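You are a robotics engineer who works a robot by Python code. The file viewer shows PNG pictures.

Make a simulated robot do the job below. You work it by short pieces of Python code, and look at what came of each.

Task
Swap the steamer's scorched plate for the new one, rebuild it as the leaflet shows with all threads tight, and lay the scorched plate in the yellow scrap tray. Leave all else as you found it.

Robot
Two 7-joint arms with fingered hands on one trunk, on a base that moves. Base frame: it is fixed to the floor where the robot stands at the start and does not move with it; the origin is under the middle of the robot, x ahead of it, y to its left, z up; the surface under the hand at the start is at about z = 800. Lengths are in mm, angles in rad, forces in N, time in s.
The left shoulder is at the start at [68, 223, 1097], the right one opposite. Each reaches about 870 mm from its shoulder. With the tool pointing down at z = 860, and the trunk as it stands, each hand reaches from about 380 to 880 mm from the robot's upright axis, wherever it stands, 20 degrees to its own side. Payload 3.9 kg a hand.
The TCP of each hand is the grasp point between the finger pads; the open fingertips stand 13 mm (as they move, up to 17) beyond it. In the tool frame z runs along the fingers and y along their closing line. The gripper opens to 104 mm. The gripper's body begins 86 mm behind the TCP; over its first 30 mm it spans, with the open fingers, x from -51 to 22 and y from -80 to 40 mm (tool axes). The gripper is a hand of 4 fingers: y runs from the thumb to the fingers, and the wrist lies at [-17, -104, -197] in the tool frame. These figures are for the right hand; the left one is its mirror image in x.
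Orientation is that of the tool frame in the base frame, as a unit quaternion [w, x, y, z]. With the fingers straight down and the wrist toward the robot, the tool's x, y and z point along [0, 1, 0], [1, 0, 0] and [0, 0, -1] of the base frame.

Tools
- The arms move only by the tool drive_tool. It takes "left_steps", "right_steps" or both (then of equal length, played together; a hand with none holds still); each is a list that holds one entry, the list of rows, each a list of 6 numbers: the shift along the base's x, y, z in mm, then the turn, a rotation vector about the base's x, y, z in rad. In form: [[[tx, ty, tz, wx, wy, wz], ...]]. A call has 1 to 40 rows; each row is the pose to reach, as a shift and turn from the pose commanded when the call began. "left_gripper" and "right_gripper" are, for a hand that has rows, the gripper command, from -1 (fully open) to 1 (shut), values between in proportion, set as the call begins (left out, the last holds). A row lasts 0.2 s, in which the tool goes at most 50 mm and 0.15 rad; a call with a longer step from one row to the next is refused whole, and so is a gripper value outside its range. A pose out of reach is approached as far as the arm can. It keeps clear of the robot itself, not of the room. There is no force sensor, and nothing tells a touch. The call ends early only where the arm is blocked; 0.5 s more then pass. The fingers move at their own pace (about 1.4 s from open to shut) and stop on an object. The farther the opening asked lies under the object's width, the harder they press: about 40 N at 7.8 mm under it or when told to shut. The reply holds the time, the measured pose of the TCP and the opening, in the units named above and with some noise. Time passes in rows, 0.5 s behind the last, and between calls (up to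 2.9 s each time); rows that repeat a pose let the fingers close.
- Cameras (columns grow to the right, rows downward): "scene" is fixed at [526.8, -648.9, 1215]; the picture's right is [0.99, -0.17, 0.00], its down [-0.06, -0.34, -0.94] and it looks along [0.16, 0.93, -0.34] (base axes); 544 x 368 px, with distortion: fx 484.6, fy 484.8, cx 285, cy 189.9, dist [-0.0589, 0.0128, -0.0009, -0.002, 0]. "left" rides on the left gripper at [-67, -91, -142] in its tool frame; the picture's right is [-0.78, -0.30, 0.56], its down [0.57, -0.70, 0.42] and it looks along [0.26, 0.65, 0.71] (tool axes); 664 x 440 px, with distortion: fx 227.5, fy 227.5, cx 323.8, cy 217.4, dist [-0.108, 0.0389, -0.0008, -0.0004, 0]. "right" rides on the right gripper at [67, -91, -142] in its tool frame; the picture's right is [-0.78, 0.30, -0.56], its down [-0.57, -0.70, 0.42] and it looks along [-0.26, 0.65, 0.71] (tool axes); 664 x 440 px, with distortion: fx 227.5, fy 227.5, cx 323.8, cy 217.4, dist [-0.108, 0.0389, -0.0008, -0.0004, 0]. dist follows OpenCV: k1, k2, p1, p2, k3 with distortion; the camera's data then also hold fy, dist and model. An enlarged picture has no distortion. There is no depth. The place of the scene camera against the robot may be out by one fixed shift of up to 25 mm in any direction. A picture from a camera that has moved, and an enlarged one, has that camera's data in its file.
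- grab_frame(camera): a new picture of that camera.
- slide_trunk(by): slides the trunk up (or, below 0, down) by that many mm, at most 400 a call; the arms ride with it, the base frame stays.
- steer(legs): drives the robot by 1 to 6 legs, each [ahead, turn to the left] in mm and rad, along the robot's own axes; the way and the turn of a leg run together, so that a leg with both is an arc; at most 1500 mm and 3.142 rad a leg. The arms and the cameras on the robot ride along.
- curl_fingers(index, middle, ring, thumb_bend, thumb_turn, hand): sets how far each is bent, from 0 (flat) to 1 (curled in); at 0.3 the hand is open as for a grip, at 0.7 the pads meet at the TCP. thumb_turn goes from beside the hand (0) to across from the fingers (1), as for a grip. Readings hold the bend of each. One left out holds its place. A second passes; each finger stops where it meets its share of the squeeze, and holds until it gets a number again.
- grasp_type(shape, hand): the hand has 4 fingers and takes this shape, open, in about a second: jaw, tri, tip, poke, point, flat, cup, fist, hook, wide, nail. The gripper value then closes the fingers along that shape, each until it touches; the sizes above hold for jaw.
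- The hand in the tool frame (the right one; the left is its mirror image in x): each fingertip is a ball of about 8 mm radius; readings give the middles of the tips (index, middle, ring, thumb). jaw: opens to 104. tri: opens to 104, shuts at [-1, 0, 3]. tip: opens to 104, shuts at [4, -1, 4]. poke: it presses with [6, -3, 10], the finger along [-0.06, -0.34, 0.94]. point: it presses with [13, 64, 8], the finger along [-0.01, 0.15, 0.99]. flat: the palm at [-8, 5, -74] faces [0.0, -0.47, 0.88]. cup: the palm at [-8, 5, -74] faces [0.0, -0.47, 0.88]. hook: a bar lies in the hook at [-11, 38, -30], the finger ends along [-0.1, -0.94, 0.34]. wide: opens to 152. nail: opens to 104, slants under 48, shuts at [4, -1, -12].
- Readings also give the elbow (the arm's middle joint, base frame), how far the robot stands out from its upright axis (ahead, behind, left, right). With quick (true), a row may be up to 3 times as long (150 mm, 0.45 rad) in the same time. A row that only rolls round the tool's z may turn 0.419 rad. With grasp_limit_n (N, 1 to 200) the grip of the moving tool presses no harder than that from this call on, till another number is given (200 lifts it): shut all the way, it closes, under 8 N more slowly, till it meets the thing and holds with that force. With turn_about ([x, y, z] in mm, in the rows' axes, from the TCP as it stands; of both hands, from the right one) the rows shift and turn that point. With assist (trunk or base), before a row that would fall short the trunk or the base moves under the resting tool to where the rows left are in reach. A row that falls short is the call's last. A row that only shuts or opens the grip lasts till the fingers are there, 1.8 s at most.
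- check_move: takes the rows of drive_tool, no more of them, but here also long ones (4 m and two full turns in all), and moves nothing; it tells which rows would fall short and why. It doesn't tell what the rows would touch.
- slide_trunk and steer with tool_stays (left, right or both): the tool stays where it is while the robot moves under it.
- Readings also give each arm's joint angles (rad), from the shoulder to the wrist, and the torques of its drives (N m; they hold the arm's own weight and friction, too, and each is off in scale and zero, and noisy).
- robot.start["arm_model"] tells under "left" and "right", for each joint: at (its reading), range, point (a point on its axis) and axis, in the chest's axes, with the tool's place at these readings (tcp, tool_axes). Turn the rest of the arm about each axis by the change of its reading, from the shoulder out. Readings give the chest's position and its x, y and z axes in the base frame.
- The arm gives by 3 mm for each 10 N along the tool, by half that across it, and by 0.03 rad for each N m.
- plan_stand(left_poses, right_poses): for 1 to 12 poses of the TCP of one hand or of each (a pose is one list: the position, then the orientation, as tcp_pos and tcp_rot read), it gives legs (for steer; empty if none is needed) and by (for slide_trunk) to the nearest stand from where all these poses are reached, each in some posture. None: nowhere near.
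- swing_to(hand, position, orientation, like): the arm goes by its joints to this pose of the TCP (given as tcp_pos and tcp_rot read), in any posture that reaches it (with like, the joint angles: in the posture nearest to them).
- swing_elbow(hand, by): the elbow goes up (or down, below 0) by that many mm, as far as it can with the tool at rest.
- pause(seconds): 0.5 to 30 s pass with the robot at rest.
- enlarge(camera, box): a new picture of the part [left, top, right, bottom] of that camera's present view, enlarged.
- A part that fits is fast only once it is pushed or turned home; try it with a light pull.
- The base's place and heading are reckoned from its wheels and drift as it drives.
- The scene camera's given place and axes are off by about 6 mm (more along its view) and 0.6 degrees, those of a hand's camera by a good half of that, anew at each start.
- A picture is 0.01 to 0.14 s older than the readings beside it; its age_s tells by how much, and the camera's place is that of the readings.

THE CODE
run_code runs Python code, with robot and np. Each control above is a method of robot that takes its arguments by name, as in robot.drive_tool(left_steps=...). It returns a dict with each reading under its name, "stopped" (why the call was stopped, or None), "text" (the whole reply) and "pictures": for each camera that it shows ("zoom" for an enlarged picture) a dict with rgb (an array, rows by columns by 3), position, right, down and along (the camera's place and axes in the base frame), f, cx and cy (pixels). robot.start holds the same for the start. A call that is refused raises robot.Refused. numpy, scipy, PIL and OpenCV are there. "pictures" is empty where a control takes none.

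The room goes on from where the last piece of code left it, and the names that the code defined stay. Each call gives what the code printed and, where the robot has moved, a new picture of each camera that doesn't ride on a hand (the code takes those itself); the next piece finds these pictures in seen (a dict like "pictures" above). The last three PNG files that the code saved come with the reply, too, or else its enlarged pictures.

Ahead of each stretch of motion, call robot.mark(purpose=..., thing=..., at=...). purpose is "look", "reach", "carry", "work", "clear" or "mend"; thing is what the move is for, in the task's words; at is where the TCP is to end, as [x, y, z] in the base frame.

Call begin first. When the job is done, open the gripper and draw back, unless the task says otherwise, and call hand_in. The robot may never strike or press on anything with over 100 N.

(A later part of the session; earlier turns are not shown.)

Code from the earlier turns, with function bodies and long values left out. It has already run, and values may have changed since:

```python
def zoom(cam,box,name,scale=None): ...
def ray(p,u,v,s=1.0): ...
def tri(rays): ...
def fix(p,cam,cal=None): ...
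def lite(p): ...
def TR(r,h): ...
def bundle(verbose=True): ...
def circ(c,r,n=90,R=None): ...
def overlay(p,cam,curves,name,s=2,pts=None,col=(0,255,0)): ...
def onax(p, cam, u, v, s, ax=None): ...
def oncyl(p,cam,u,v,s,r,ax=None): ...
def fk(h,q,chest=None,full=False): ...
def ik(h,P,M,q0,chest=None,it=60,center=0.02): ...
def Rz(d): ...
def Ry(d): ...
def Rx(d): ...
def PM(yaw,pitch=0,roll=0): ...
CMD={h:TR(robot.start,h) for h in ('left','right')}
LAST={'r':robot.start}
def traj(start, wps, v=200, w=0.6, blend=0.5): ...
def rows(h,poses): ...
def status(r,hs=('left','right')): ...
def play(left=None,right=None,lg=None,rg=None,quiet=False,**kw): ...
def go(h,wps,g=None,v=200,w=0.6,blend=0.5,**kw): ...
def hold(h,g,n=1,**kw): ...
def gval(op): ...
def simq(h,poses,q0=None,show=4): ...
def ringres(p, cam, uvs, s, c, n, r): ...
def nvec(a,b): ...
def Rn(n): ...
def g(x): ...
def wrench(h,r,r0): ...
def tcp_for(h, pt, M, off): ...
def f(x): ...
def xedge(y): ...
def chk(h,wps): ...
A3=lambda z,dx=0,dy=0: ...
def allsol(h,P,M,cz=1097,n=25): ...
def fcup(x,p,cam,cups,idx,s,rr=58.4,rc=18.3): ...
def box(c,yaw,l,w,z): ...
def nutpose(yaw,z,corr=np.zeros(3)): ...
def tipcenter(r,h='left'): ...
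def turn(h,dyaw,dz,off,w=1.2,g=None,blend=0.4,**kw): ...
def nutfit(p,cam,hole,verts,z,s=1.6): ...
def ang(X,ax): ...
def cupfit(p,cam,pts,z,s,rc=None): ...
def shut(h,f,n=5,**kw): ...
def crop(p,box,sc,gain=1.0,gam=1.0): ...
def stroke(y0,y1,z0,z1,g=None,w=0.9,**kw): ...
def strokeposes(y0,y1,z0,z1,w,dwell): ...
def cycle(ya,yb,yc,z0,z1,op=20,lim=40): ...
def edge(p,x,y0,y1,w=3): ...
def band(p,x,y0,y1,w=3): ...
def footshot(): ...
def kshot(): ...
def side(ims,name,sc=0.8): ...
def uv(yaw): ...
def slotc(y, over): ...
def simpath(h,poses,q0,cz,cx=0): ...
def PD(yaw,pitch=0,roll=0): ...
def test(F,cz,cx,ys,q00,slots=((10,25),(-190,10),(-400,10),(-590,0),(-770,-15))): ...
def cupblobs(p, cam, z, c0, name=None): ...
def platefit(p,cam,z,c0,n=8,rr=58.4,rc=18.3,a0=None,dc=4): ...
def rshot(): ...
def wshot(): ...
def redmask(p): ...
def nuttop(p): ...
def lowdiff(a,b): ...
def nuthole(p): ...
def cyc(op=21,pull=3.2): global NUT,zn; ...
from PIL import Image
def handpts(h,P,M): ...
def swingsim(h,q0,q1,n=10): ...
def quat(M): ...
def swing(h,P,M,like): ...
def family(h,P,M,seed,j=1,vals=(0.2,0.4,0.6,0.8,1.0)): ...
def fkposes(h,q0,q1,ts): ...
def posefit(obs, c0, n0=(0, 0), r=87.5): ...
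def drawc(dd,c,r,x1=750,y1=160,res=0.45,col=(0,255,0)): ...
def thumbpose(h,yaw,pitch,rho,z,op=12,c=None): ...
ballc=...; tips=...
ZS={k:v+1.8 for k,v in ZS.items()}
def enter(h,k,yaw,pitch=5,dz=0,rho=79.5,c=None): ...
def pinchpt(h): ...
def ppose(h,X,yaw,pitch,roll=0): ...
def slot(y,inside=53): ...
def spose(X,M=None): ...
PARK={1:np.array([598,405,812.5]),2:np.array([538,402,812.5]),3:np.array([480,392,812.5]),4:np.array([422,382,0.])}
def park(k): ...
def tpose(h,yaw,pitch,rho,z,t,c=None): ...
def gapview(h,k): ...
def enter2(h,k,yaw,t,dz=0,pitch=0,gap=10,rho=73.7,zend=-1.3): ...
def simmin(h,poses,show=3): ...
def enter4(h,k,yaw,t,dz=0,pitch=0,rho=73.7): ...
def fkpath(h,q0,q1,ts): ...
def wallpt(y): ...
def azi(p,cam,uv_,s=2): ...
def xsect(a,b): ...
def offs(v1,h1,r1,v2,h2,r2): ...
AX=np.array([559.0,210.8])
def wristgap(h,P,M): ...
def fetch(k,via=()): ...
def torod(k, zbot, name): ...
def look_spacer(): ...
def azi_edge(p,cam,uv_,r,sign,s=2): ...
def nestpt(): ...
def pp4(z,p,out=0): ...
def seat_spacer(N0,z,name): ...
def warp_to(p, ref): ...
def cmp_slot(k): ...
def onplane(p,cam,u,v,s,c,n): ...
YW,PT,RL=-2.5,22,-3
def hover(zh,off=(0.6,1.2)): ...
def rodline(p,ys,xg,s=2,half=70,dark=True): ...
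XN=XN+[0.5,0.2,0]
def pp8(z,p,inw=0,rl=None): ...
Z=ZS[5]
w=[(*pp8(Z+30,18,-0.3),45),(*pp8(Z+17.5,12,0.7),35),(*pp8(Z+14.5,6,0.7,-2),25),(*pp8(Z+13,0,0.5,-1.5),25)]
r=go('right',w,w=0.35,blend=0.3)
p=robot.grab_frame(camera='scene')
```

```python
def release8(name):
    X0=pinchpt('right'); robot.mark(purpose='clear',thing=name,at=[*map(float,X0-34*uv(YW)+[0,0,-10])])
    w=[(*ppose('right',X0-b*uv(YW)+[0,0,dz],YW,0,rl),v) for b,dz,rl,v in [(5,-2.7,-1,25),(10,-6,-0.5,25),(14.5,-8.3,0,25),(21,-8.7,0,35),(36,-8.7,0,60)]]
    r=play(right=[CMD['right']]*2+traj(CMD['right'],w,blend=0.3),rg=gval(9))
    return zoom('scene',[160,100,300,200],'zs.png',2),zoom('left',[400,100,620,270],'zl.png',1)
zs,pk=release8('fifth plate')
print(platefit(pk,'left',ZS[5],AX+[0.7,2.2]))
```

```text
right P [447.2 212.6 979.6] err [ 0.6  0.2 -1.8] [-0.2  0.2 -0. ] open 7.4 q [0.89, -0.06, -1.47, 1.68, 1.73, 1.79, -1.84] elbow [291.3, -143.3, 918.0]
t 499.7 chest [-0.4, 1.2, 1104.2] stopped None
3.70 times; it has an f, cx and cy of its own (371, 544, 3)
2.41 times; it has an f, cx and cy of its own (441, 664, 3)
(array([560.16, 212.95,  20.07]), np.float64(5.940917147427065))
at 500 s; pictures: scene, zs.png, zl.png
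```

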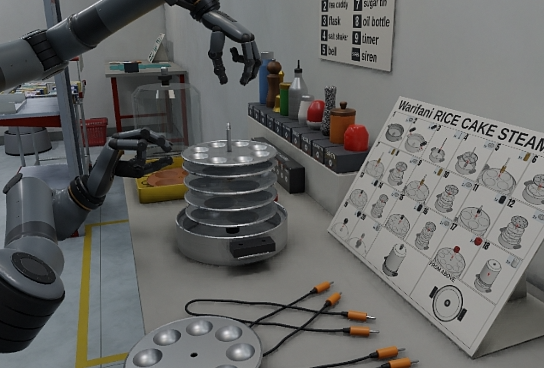

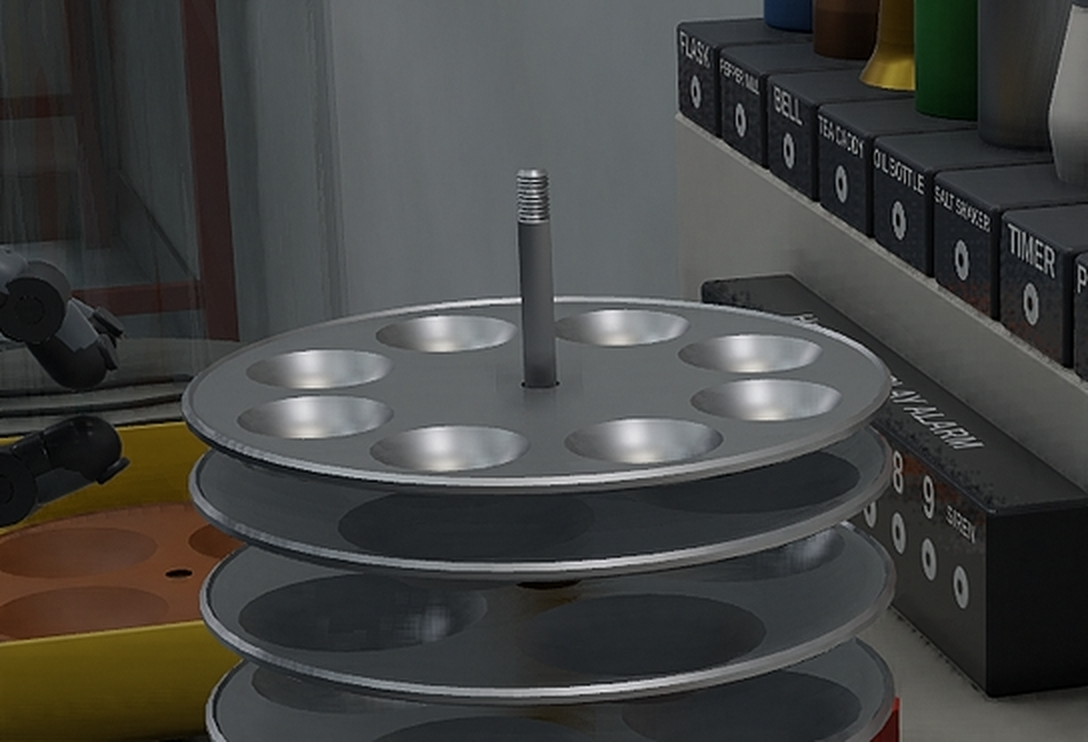

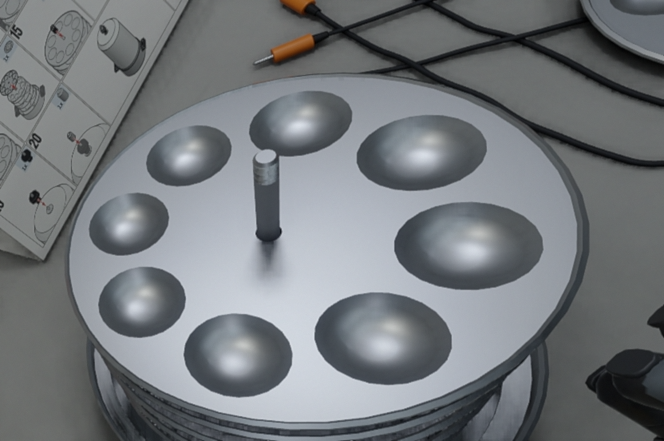

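```python
robot.mark(purpose='reach',thing='black spacer',at=[*map(float,PARK[2])])
fetch(2)
```

```text
every row is in reach
left P [536.6 400.2 816.2] err [-0.  -1.  -0.1] [0.  0.2 0. ] open 25.2 q [0.1, 1.57, -0.37, 1.98, 1.37, -0.67, 0.15] elbow [104.5, 512.2, 1096.8]
t 502.5 chest [-0.5, 1.2, 1104.3] stopped None
3.89 times; it has an f, cx and cy of its own (441, 664, 3)
then [537.7 402.8 815.5]
at 503 s; pictures: scene, zl1.png
```

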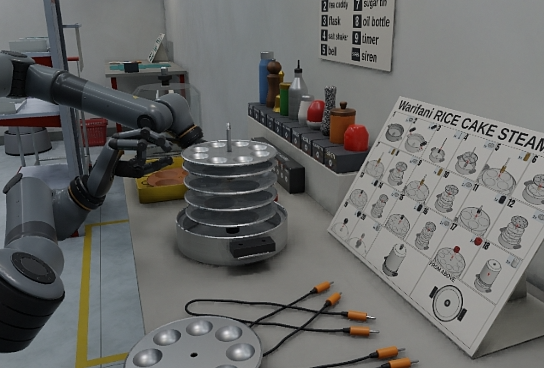

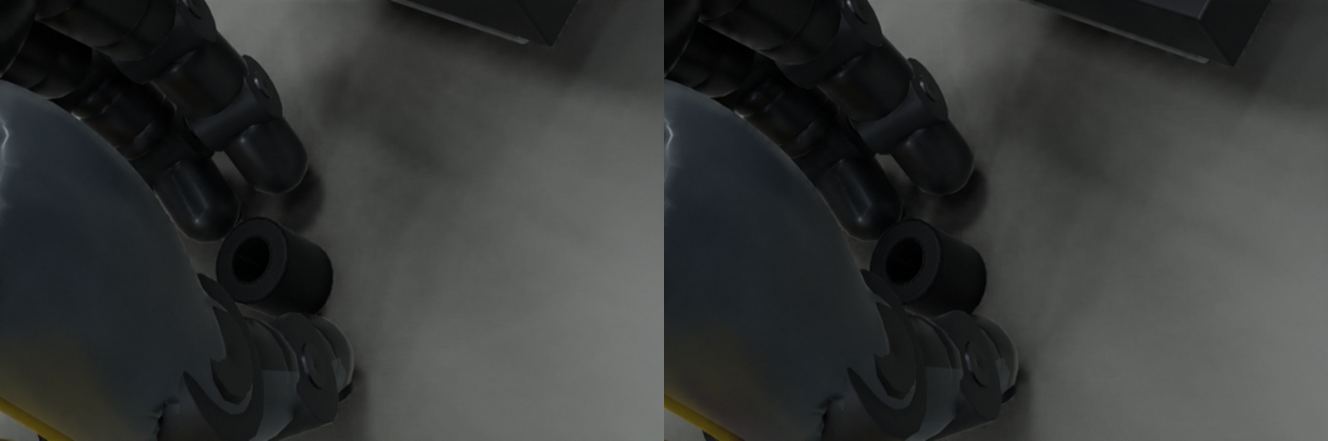

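```python
def torod(k,zbot,name,off=(0.9,-1.0)):
    X=PARK[k]; r=hold('left',gval(9),3,quiet=True); print(r['left_opening'],r['left_fingertips'])
    robot.mark(purpose='carry',thing=name,at=[*map(float,AX),1000.])
    top=A3(1032+zbot+7)+[off[0],off[1],0]
    w=[(*spose(X+[0,0,35]),90),spose(X+[0.3*(AX[0]-X[0]),-5,215]),spose(top+[0,60,22]),spose(top+[0,0,14]),(*spose(top),50)]
    assert chk('left',w)
    r=go('left',w,v=220); print(r['left_fingertips'])
    return look_spacer()
zs,pz=torod(2,13.5,'black spacer')
```

```text
10.6 [[-7.1, 7.3, 3.4], [11.6, 14.8, 4.3], [30.2, -6.9, -61.9], [0.3, -10.2, 1.6]]
every row is in reach
left P [ 557.7  209.5 1055.4] err [-0.8  0.5 -0.4] [0.2 0.1 0. ] open 9.5 q [0.91, 1.35, -0.48, 2.14, 1.37, -1.38, 0.62] elbow [224.3, 477.4, 1113.7]
t 507.7 chest [0.3, 1.2, 1106.3] stopped None
[[-8.4, 9.3, 3.1], [11.3, 12.9, 3.6], [29.5, -6.4, -59.6], [-0.5, -12.1, 1.7]]
8.21 times; it has an f, cx and cy of its own (371, 544, 3)
6.20 times; it has an f, cx and cy of its own (441, 664, 3)
at 508 s; pictures: scene, zs.png, zl.png
```

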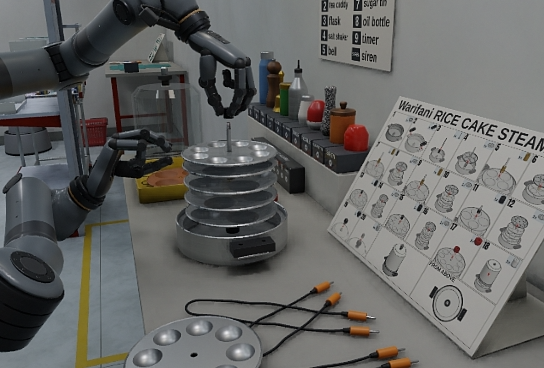

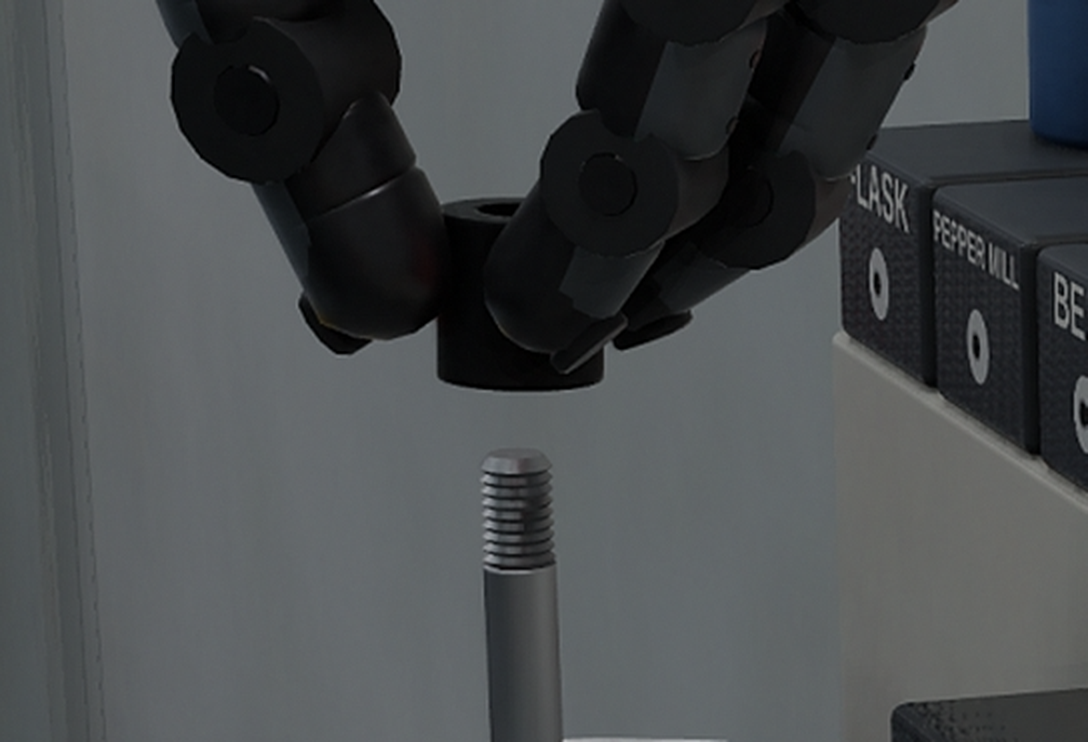

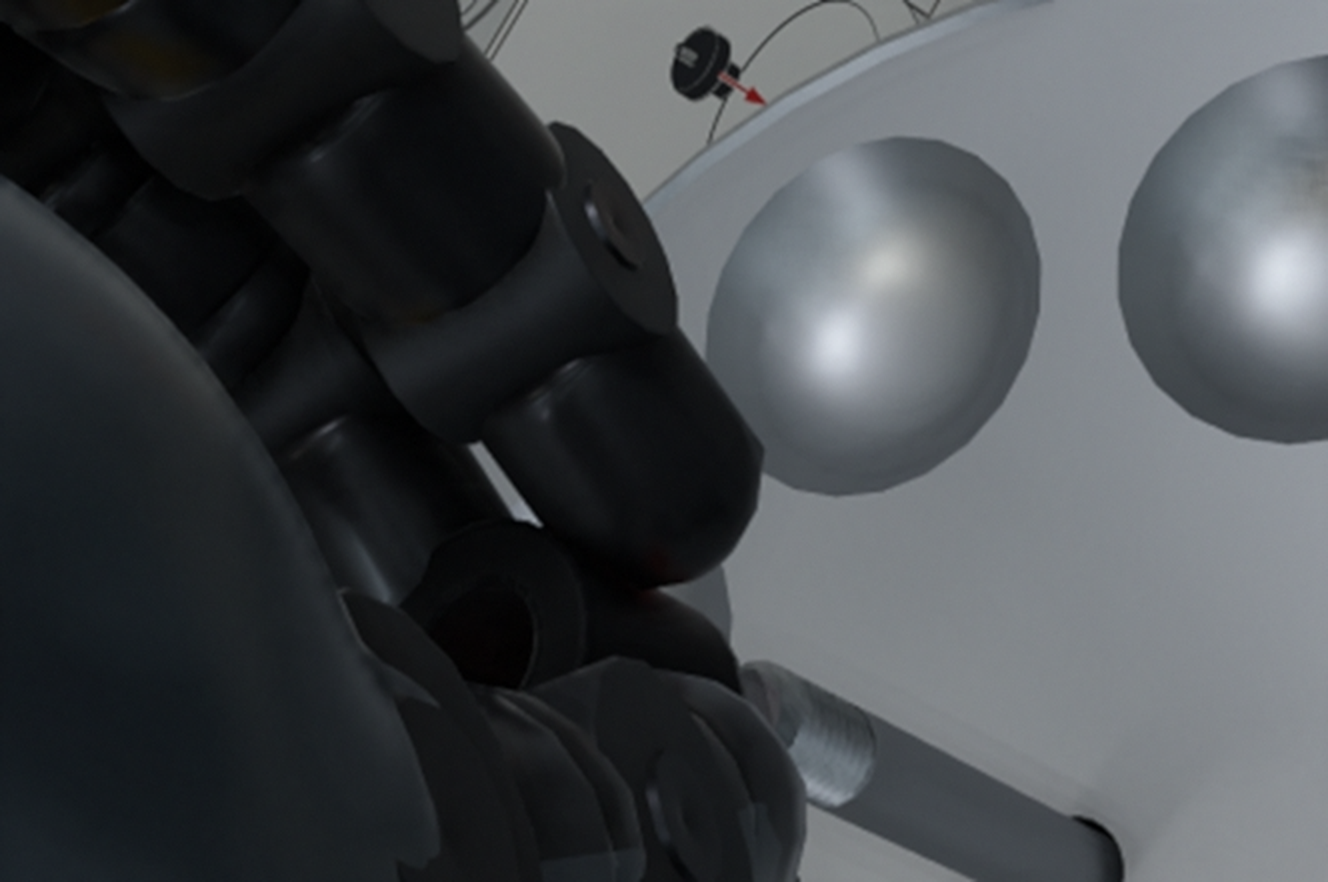

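```python
a=xsect(azi(zs,'scene',(520.5,372)),azi_edge(pz,'left',(684,601),9.2,1)); b=xsect(azi(zs,'scene',(517,480)),azi_edge(pz,'left',(900,726),4,1)); print(a,b,b-a)
print(offs((zs,'scene'),(518,209),[(517,480)],(pz,'left'),(478,650),[(850,762),(1040,858)]))
print(onax(zs,'scene',520.5,372,2),onax(zs,'scene',518,209,2))
Image.fromarray(np.clip(pz['rgb'][200:400,150:450].astype(float)**0.6*16,0,255).astype(np.uint8)).resize((1200,800),Image.LANCZOS).save('zl.png')
```

```text
[560.74 215.94] [559.57 210.67] [-1.18 -5.27]
hole [561.13 215.24] rod [[559.56, 210.6], [559.57, 210.8]]
[-1.57 -4.64]
[   1.41 1041.16] [   1.84 1058.65]
at 508 s; pictures: zl.png
```

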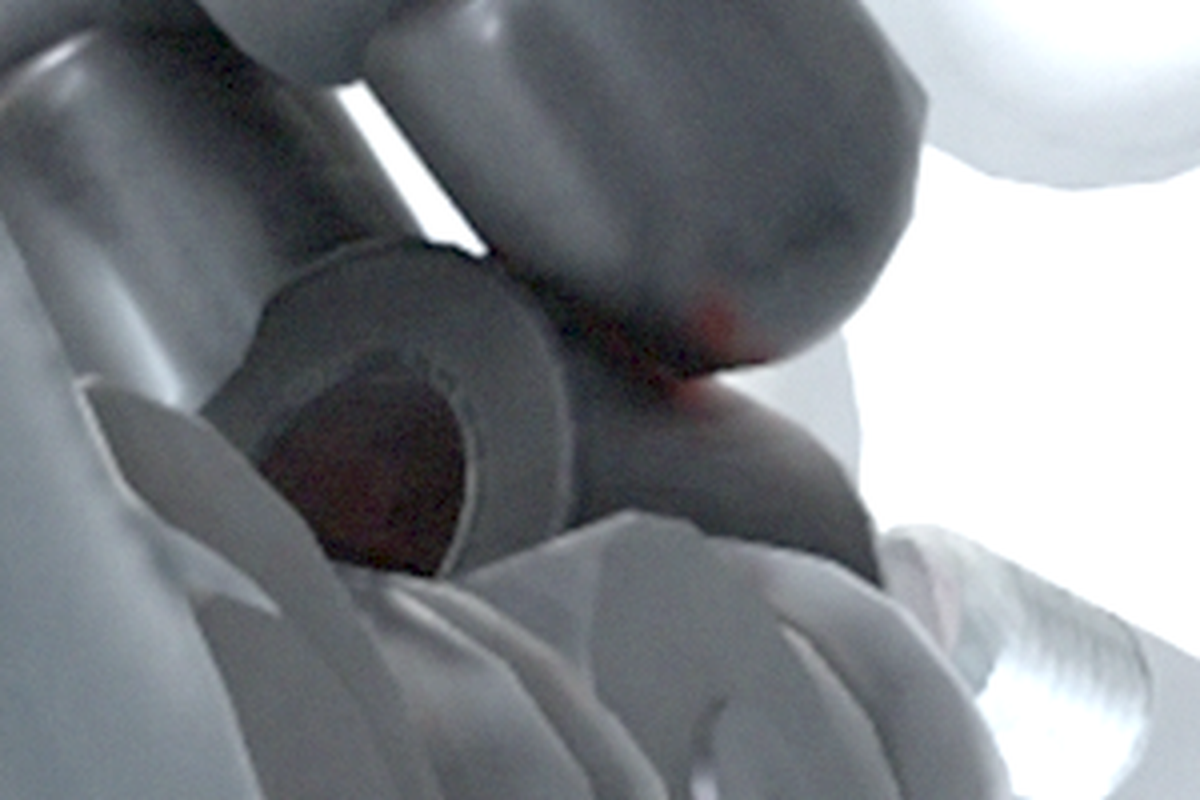

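```python
N0=nestpt()+[-1.2,-4.9,0]; print(N0)
r=go('left',[(*spose(N0+[0,0,-5]),25)],blend=0.3); print(r['left_fingertips'])
zs,pz=look_spacer()
Image.fromarray(np.clip(pz['rgb'].astype(float)**0.7*7,0,255).astype(np.uint8)).resize((1328,882),Image.LANCZOS).save('zl.png')
```

```text
[ 558.7  204.9 1052.5]
left P [ 556.3  203.7 1051.3] err [-1.  -0.4  0.5] [0.2 0.1 0. ] open 8.9 q [0.91, 1.34, -0.49, 2.16, 1.36, -1.38, 0.64] elbow [225.5, 476.5, 1113.1]
t 508.8 chest [0.1, 1.3, 1106.3] stopped None
[[-8.4, 9.3, 3.1], [11.3, 12.9, 3.6], [29.5, -6.5, -57.7], [-0.3, -14.1, 3.1]]
8.21 times; it has an f, cx and cy of its own (371, 544, 3)
6.20 times; it has an f, cx and cy of its own (441, 664, 3)
at 509 s; pictures: scene, zs.png, zl.png
```

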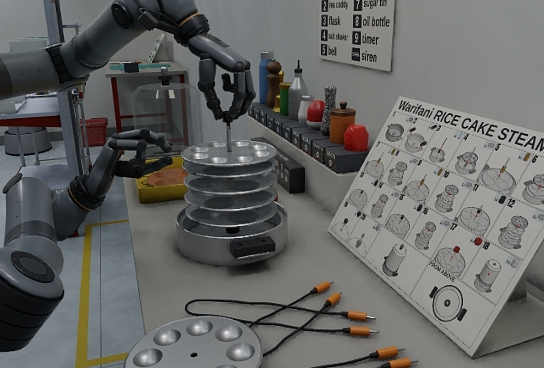

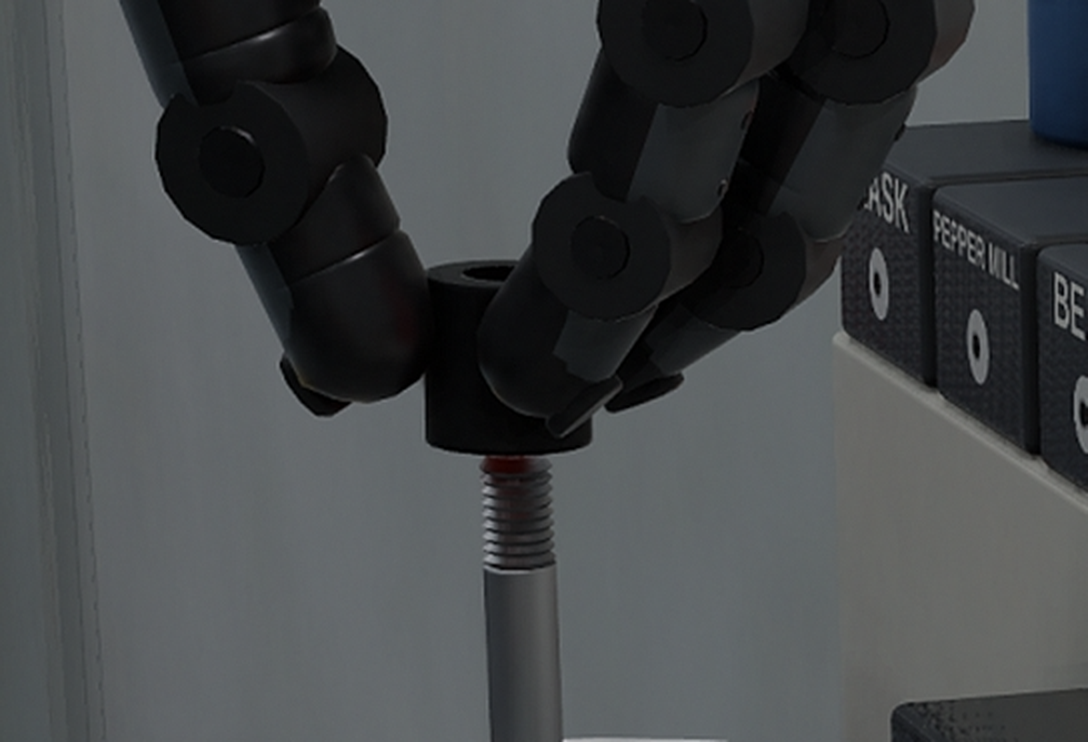

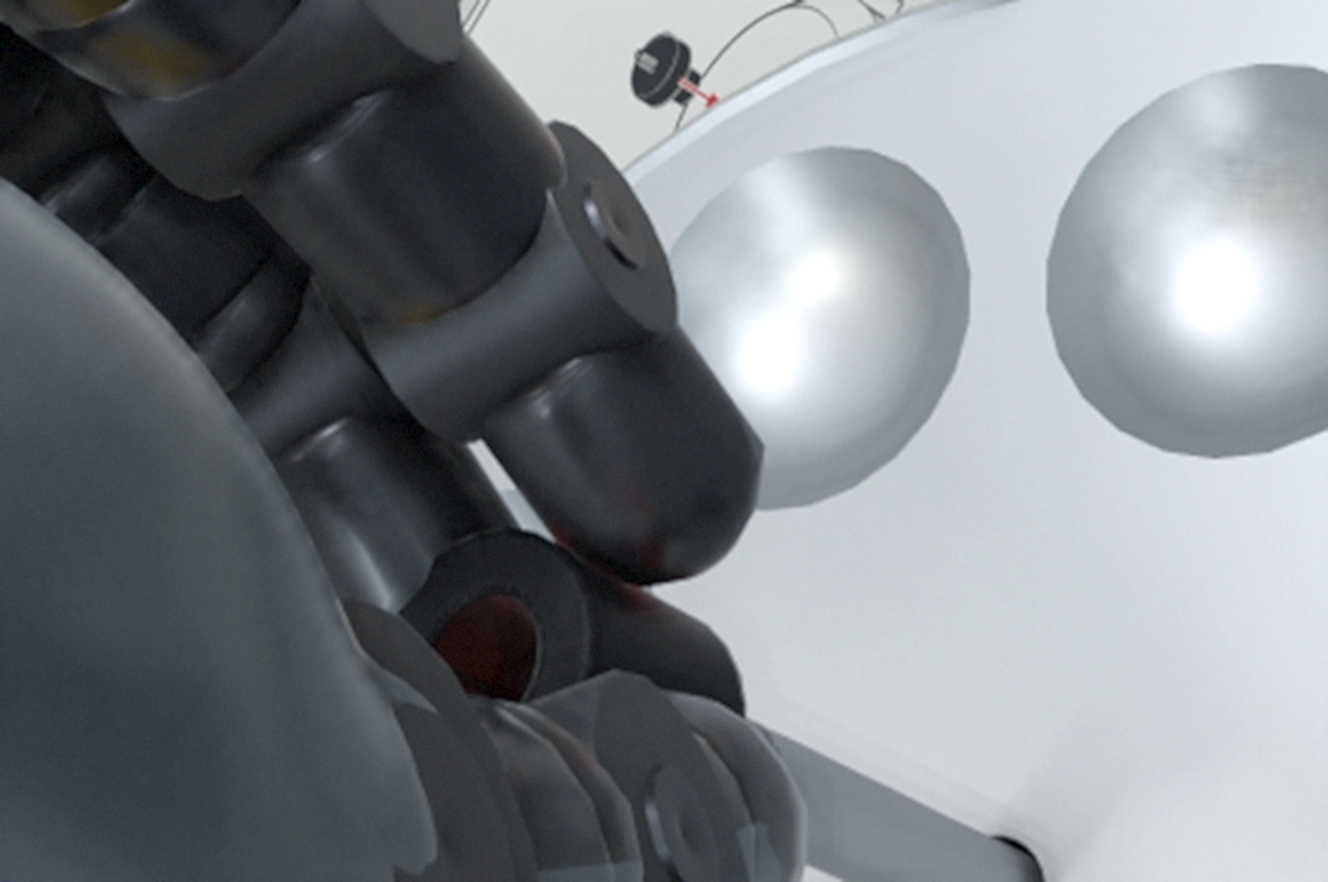

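```python
a=xsect(azi(zs,'scene',(509,435)),azi_edge(pz,'left',(688,614),9.2,1)); b=xsect(azi(zs,'scene',(517,480)),azi_edge(pz,'left',(850,767),4,1)); print(a,b,b-a)
d2=offs((zs,'scene'),(504,272),[(517,480)],(pz,'left'),(480,660),[(830,818)]); print(d2)
d=0.6*(b-a)+0.4*d2; print(d)
assert np.linalg.norm(d)<1.8
N0=N0+[d[0],d[1],0]
r=go('left',[(*spose(N0+[0,0,-6]),10),(*spose(N0+[0,0,-16]),20)],blend=0.3); print(r['left_fingertips'])
zs,pz=look_spacer()
```

```text
[559.02 212.51] [559.64 211.88] [ 0.62 -0.62]
hole [559.15 211.82] rod [[559.64, 211.85]]
[0.49 0.03]
[ 0.57 -0.36]
left P [ 557.9  204.1 1040. ] err [-0.   0.3  0.2] [0.2 0.1 0. ] open 9.4 q [0.88, 1.34, -0.5, 2.16, 1.33, -1.36, 0.64] elbow [220.3, 477.4, 1108.0]
t 510.3 chest [0.2, 1.2, 1106.3] stopped None
[[-7.0, 8.9, 3.1], [10.9, 12.0, 4.1], [29.6, -5.3, -58.4], [0.1, -13.5, 2.1]]
8.21 times; it has an f, cx and cy of its own (371, 544, 3)
6.20 times; it has an f, cx and cy of its own (441, 664, 3)
at 510 s; pictures: scene, zs.png, zl.png
```

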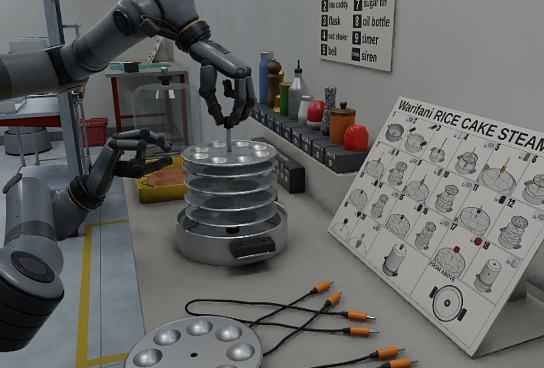

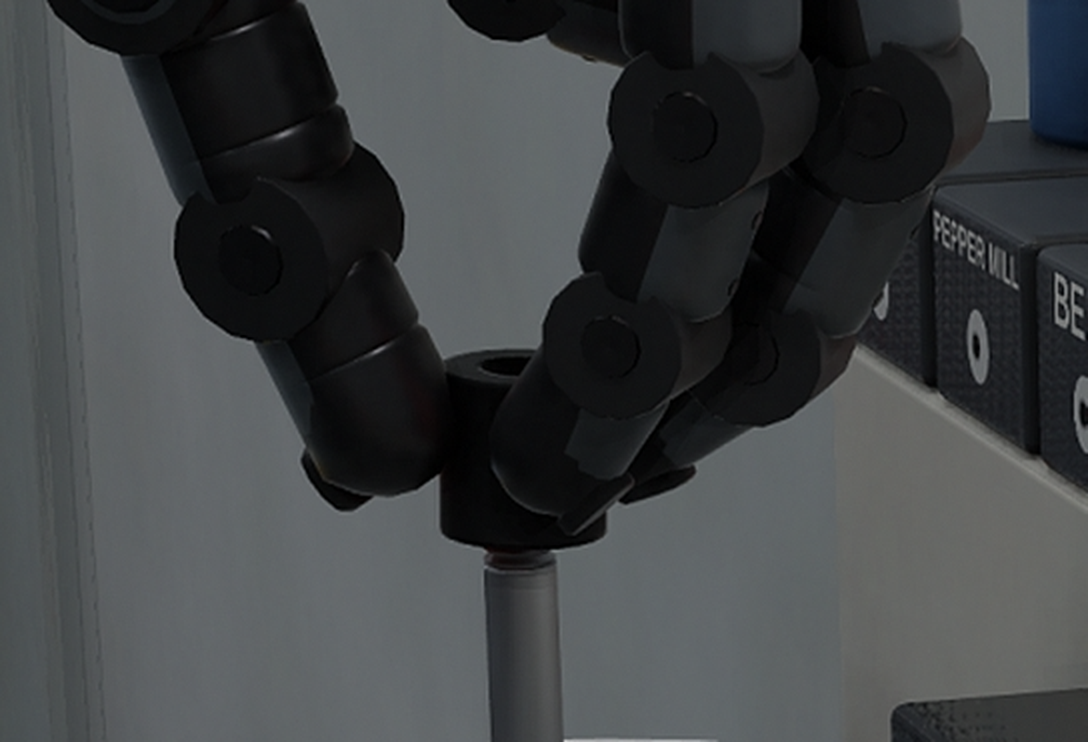

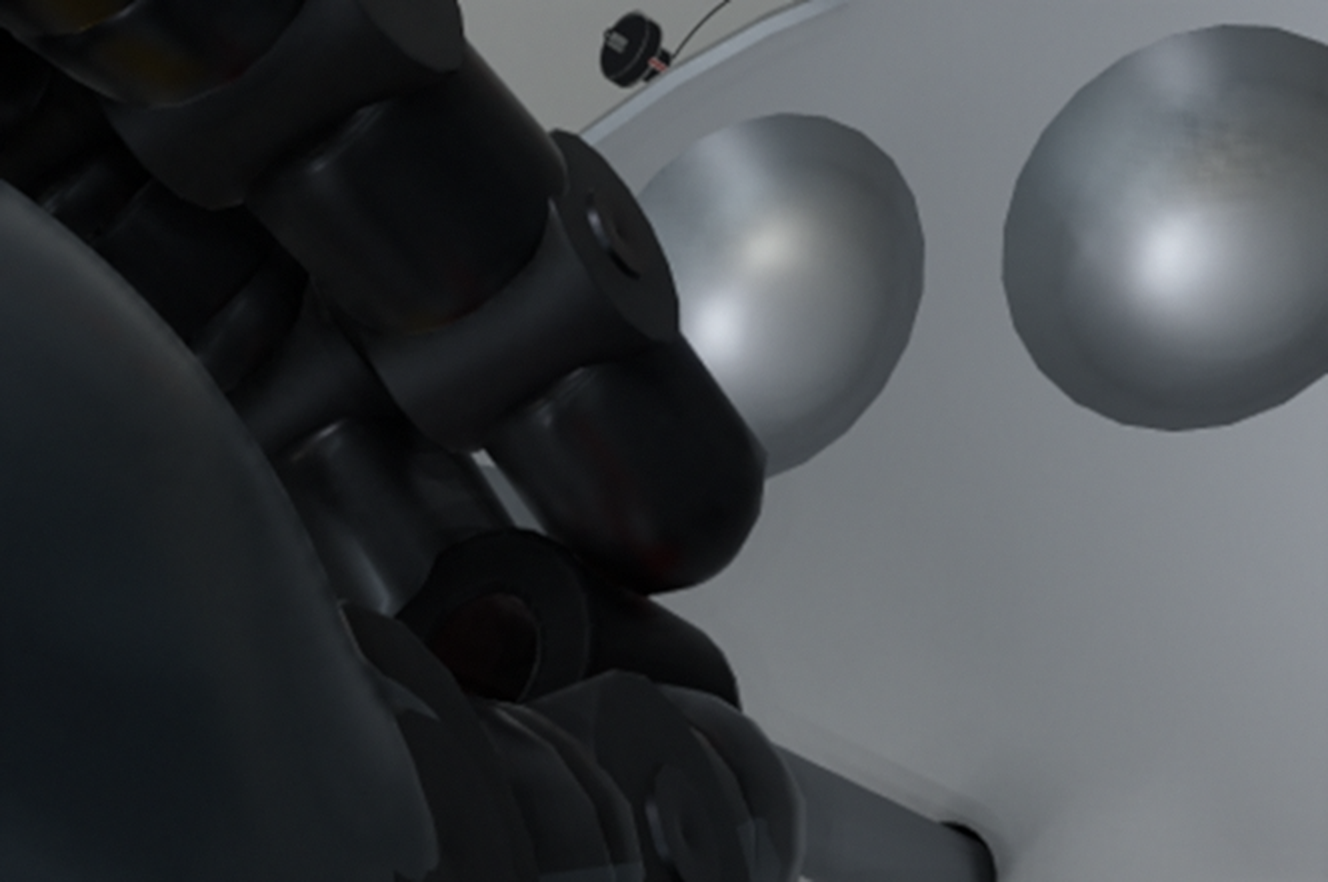

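```python
zs,pk=seat_spacer(N0+[-0.3,0,0],990.8,'black spacer')
print(platefit(pk,'left',ZS[5],AX+[0.7,2.2]))
```

```text
left P [557.1 203.9 994.6] err [-0.5  0.1 -0.5] [0.2 0.1 0. ] open 9.8 q [0.79, 1.34, -0.53, 2.2, 1.24, -1.27, 0.66] elbow [213.3, 480.3, 1091.8]
t 512.0 chest [0.2, 1.3, 1106.3] stopped None
left P [ 583.7  374.2 1090. ] err [-1.3 -0.8  0. ] [0.  0.2 0. ] open 26.9 q [0.81, 1.52, -0.32, 1.78, 1.63, -1.35, 0.15] elbow [177.6, 492.7, 1138.7]
t 515.7 chest [-1.2, 0.2, 1103.9] stopped None
3.70 times; it has an f, cx and cy of its own (371, 544, 3)
2.42 times; it has an f, cx and cy of its own (441, 664, 3)
(array([561.04, 212.49,  20.28]), np.float64(5.935250089580664))
at 516 s; pictures: scene, zs.png, zl.png
```

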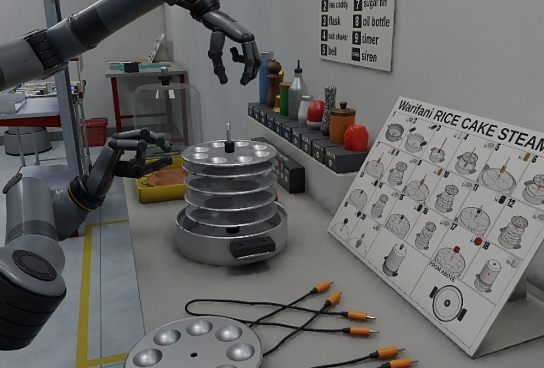

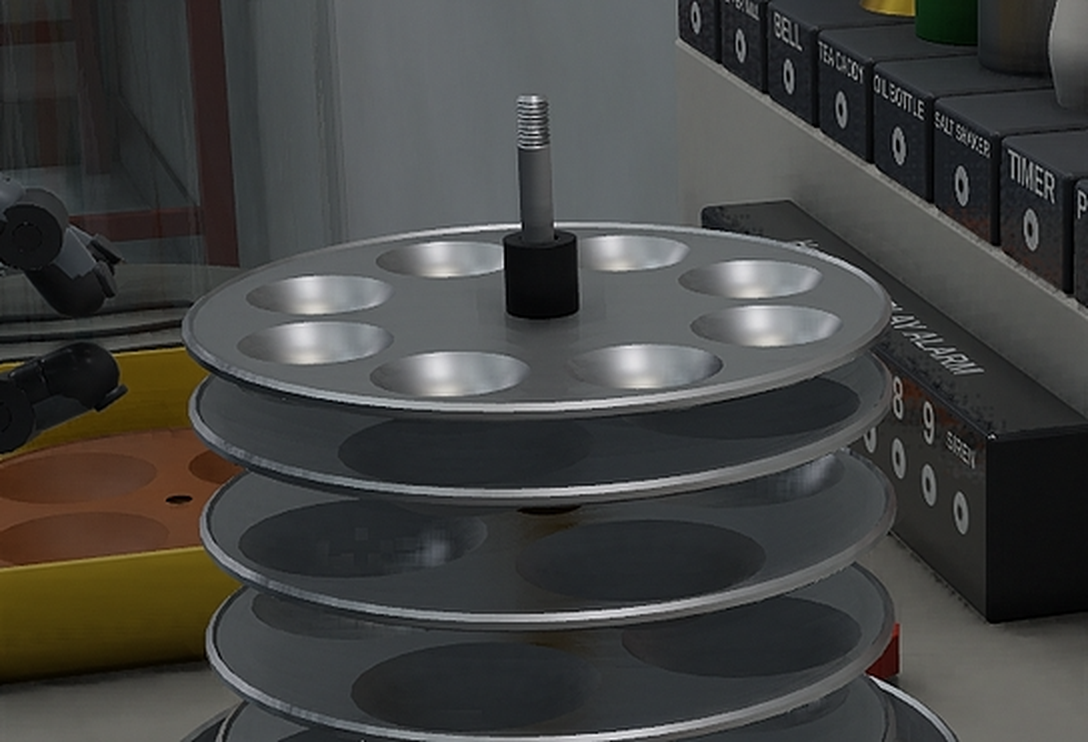

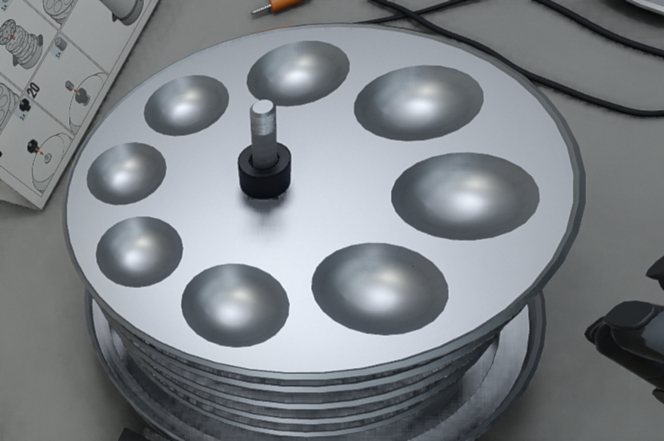

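```python
zs=zoom('scene',[110,300,280,368],'zs.png',2); pk=zoom('left',[564,0,664,140],'zl.png',1.5)
for z in (808,811):
    print(z,platefit(zs,'scene',z,np.array([485,-143.]),dc=9))
```

```text
3.16 times; it has an f, cx and cy of its own (371, 544, 3)
2.97 times; it has an f, cx and cy of its own (441, 664, 3)
808 (array([ 483.09, -133.39,    2.33]), np.float64(1.8297893561667766))
811 (array([ 484.17, -132.05,   38.89]), np.float64(2.4133400185050333))
at 516 s; pictures: zs.png, zl.png
```

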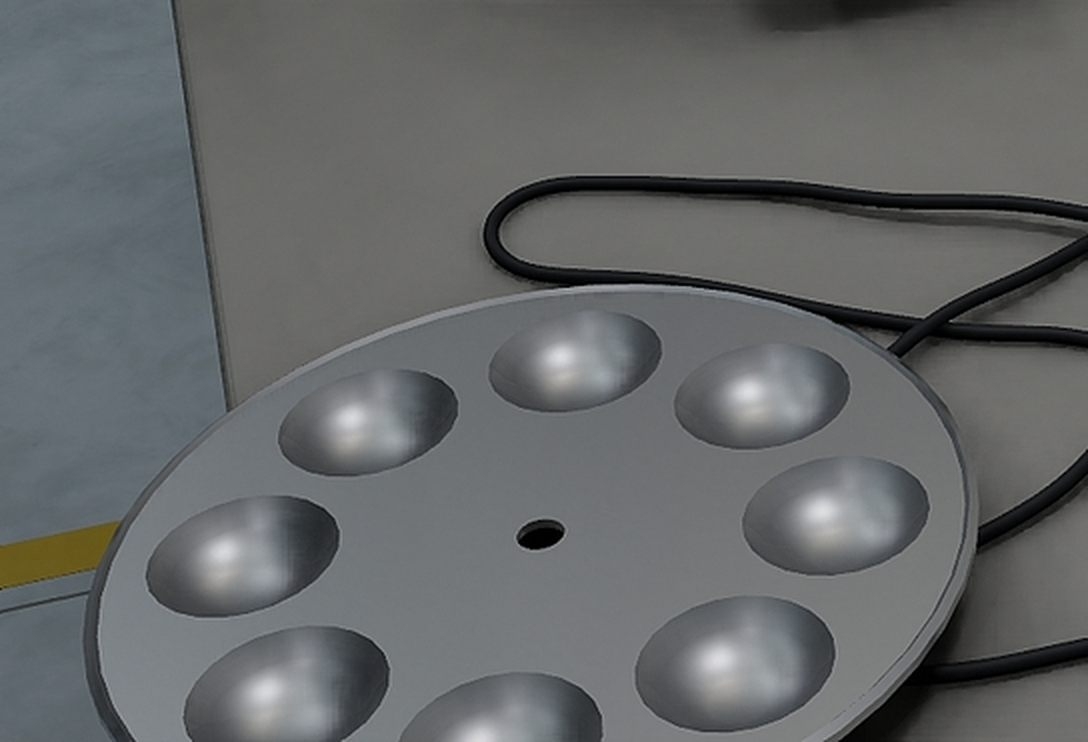

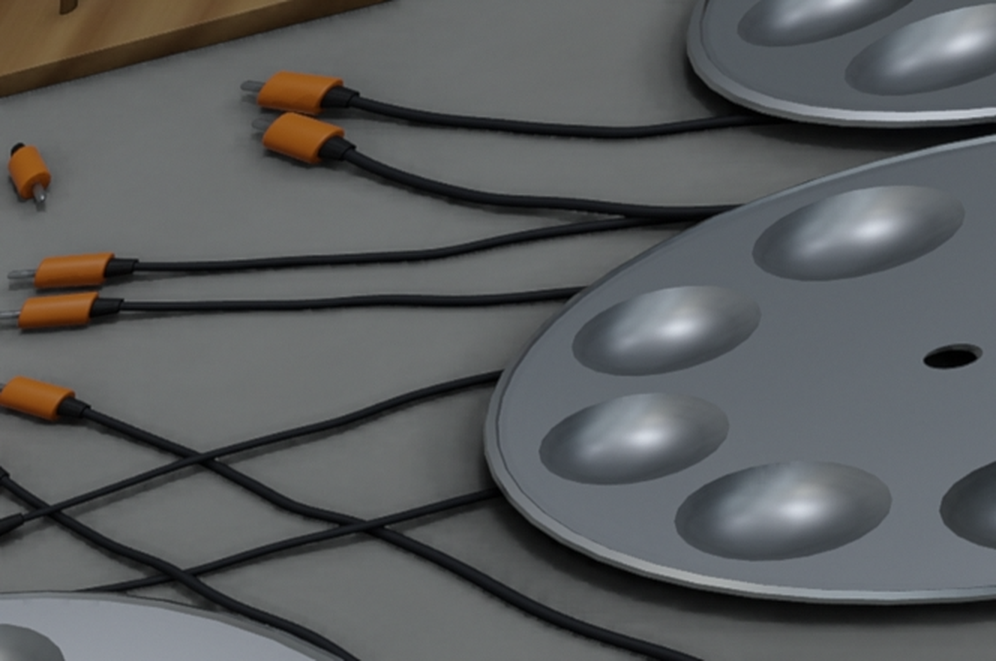

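```python
S=lambda u,v:ray(fix(zs,'scene'),u,v,2); L=lambda u,v:ray(fix(pk,'left'),u,v,1.5)
H,e=tri([S(541,534),L(952,356)]); print(H,e)
cs=[]
for a,b in [((575,361),(783,510)),((762,396),(634,438)),((836,516),(666,330)),((735,663),(858,232))]:
    X,e=tri([S(*a),L(*b)]); q=X-H; print(X,e,np.linalg.norm(q).round(1),np.degrees(np.arctan2(q[1],q[0])).round(1)); cs.append(q)
A=np.array(cs); g=np.linalg.lstsq(np.c_[A[:,:2]],A[:,2],rcond=None)[0]; print('slope',np.degrees(g))
n6=np.array([-g[0],-g[1],1]); n6/=np.linalg.norm(n6)
for uv_ in [(368,422),(243,556),(287,692)]:
    q=onplane(zs,'scene',*uv_,2,H,n6)-onplane(zs,'scene',541,534,2,H,n6); print(q,np.linalg.norm(q).round(1),np.degrees(np.arctan2(q[1],q[0])).round(1))
```

```text
[ 485.52 -131.37  811.73] [2.0, 2.0]
[492.44 -74.26 810.76] [1.6, 1.6] 57.5 83.1
[530.9  -96.17 812.68] [1.6, 1.6] 57.4 37.8
[ 542.56 -138.89  813.89] [1.7, 1.7] 57.6 -7.5
[ 520.5  -177.26  814.05] [1.9, 1.9] 57.8 -52.7
slope [ 2.09 -1.23]
[-35.48  45.44  -2.27] 57.7 128.0
[-57.55   6.79  -2.24] 58.0 173.3
[-46.13 -35.06  -0.93] 58.0 -142.8
at 516 s; pictures: none, as the robot has not moved
```

```python
C6=np.array([484.8,-133.,811.]); Y6=15.3; X6=C6-74.3*uv(Y6); X6[2]=808.8; print(X6)
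robot.mark(purpose='reach',thing='sixth plate',at=[*map(float,X6)])
w=[ppose('right',[425,170,972],3,4),ppose('right',[385,-60,885],12,10),ppose('right',X6-42*uv(Y6)+[0,0,12],Y6,12),(*ppose('right',X6-30*uv(Y6),Y6,12),70)]
print([round(wristgap('right',*x[:2])) for x in w]); assert chk('right',w)
r=go('right',w,g=gval(20),v=220)
pz=zoom('right',[140,170,420,400],'zr.png',2); zs=zoom('scene',[70,290,280,368],'zs.png',2)
T=tips('right')
overlay(pz,'right',[circ(C6+[0,0,-2],86,360),ballc(pz,'right',X6,1.5)]+[circ(C6+58*uv(38+45*i)+[0,0,-3],18,60) for i in (2,3,4,5)],'zr.png',2)
```

```text
[ 413.13 -152.61  808.8 ]
[157, 210, 232, 220]
every row is in reach
right P [ 382.3 -160.3  806.5] err [ 0.4 -0.2 -0.3] [-0.2  0.1 -0.2] open 18.0 q [0.16, 0.96, -1.46, 1.86, 0.95, 1.78, -0.83] elbow [118.5, -441.7, 914.1]
t 518.8 chest [-1.1, 0.2, 1104.0] stopped None
1.78 times; it has an f, cx and cy of its own (441, 664, 3)
2.55 times; it has an f, cx and cy of its own (371, 544, 3)
at 519 s; pictures: scene, zs.png, zr.png
```

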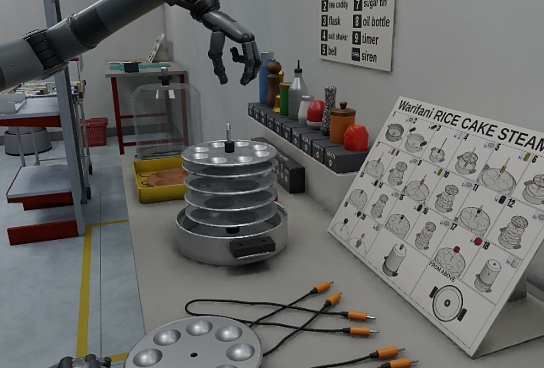

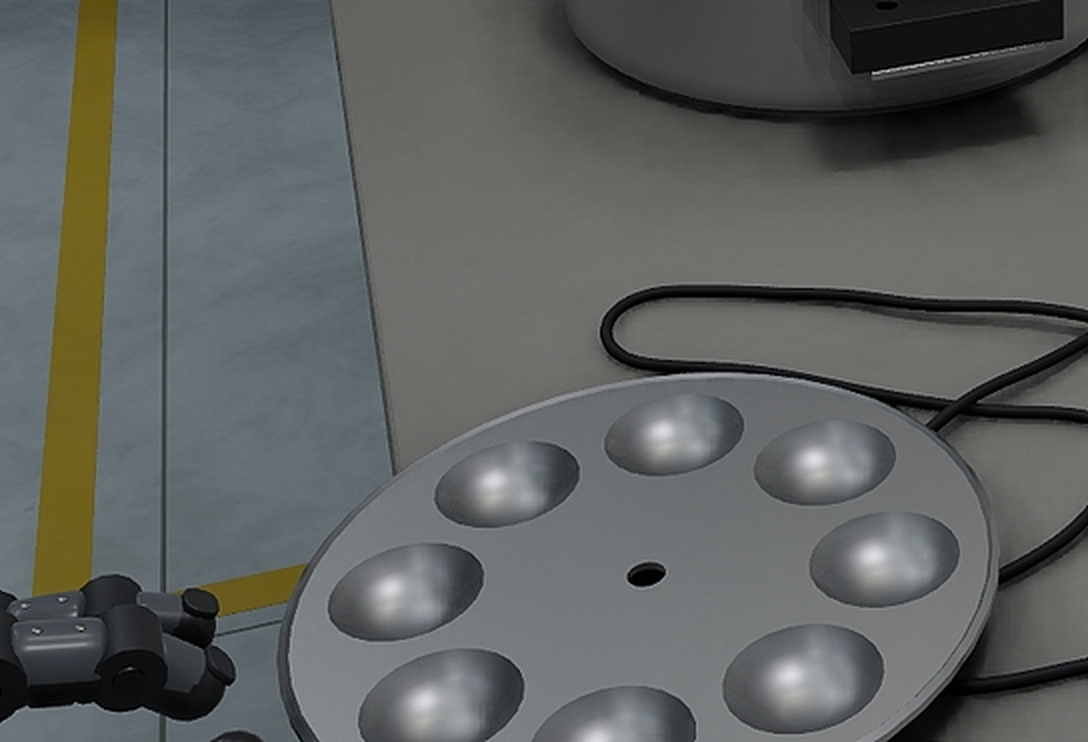

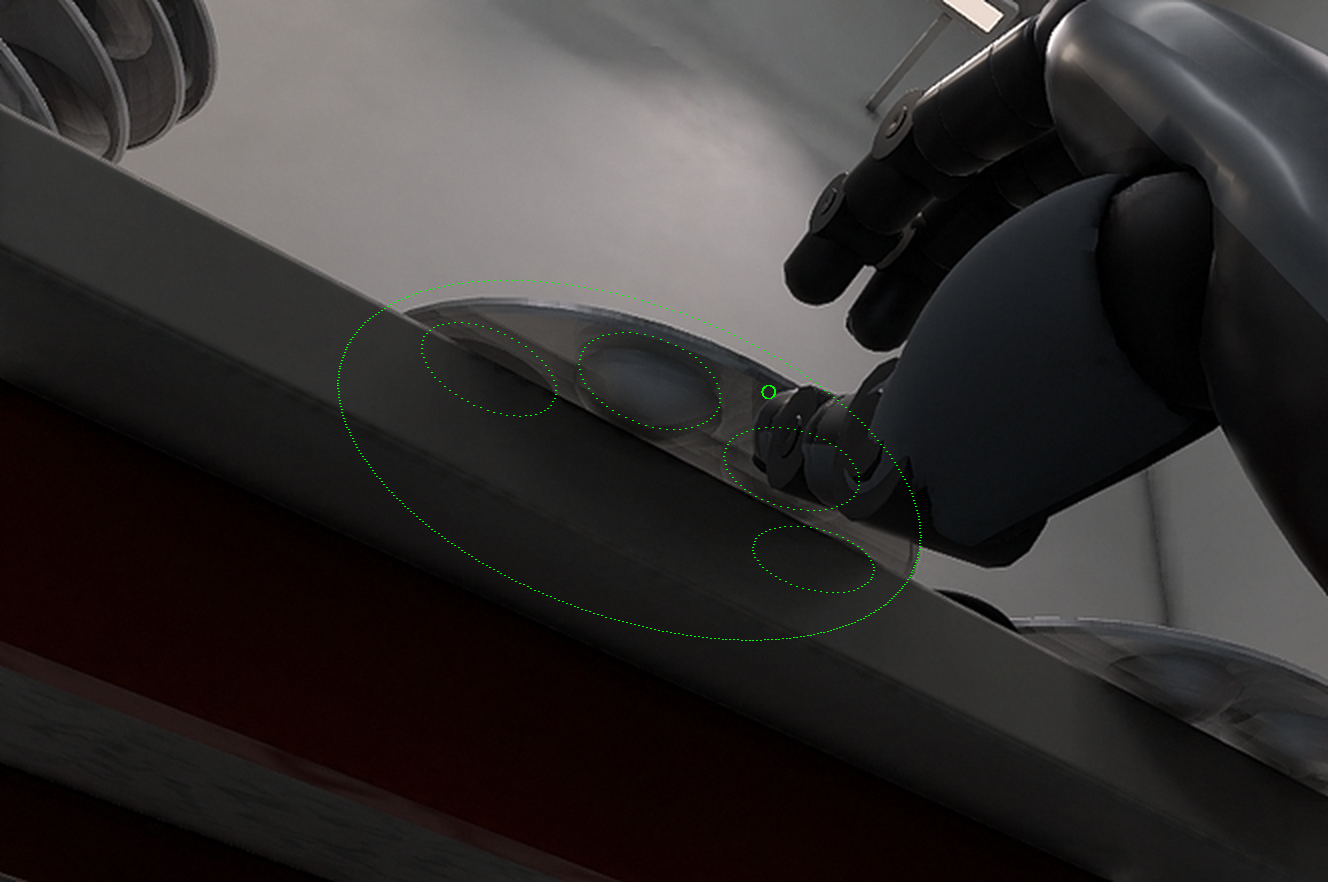

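```python
overlay(zs,'scene',[ballc(zs,'scene',T[i],8) for i in (0,1,3)],'zs.png',2); print(T)
rimR=[(410,314),(450,301),(500,297),(560,301),(620,313),(680,332),(740,357),(790,384),(917,560)]
rimS=[(395,476),(330,533),(290,598),(279,655),(290,715),(500,415),(620,380),(760,374),(900,405),(975,475),(998,570),(960,680)]
print(posefit([(pz,'right',2,rimR,None),(zs,'scene',2,rimS,np.array([646,573.]))],C6,r=87))
X,e=tri([ray(fix(zs,'scene'),406,592,2),ray(fix(pz,'right'),648,385,2)]); print(X,e)
pz2=zoom('right',[200,230,340,330],'zr.png',2)
Image.fromarray(np.clip(pz2['rgb'].astype(float)**0.7*9,0,255).astype(np.uint8)).resize((1328,882),Image.LANCZOS).save('zr.png')
```

```text
[[ 380.73 -151.98  825.32]
 [ 385.5  -170.58  824.49]
 [ 340.9  -202.65  789.02]
 [ 388.7  -159.03  788.15]]
(array([ 483.83, -131.22,  810.22]), array([-0.08,  0.02,  1.  ]), np.float64(7.593257356605171))
[ 426.52 -125.2   808.47] [1.4, 1.4]
4.15 times; it has an f, cx and cy of its own (441, 664, 3)
at 519 s; pictures: zs.png, zr.png
```

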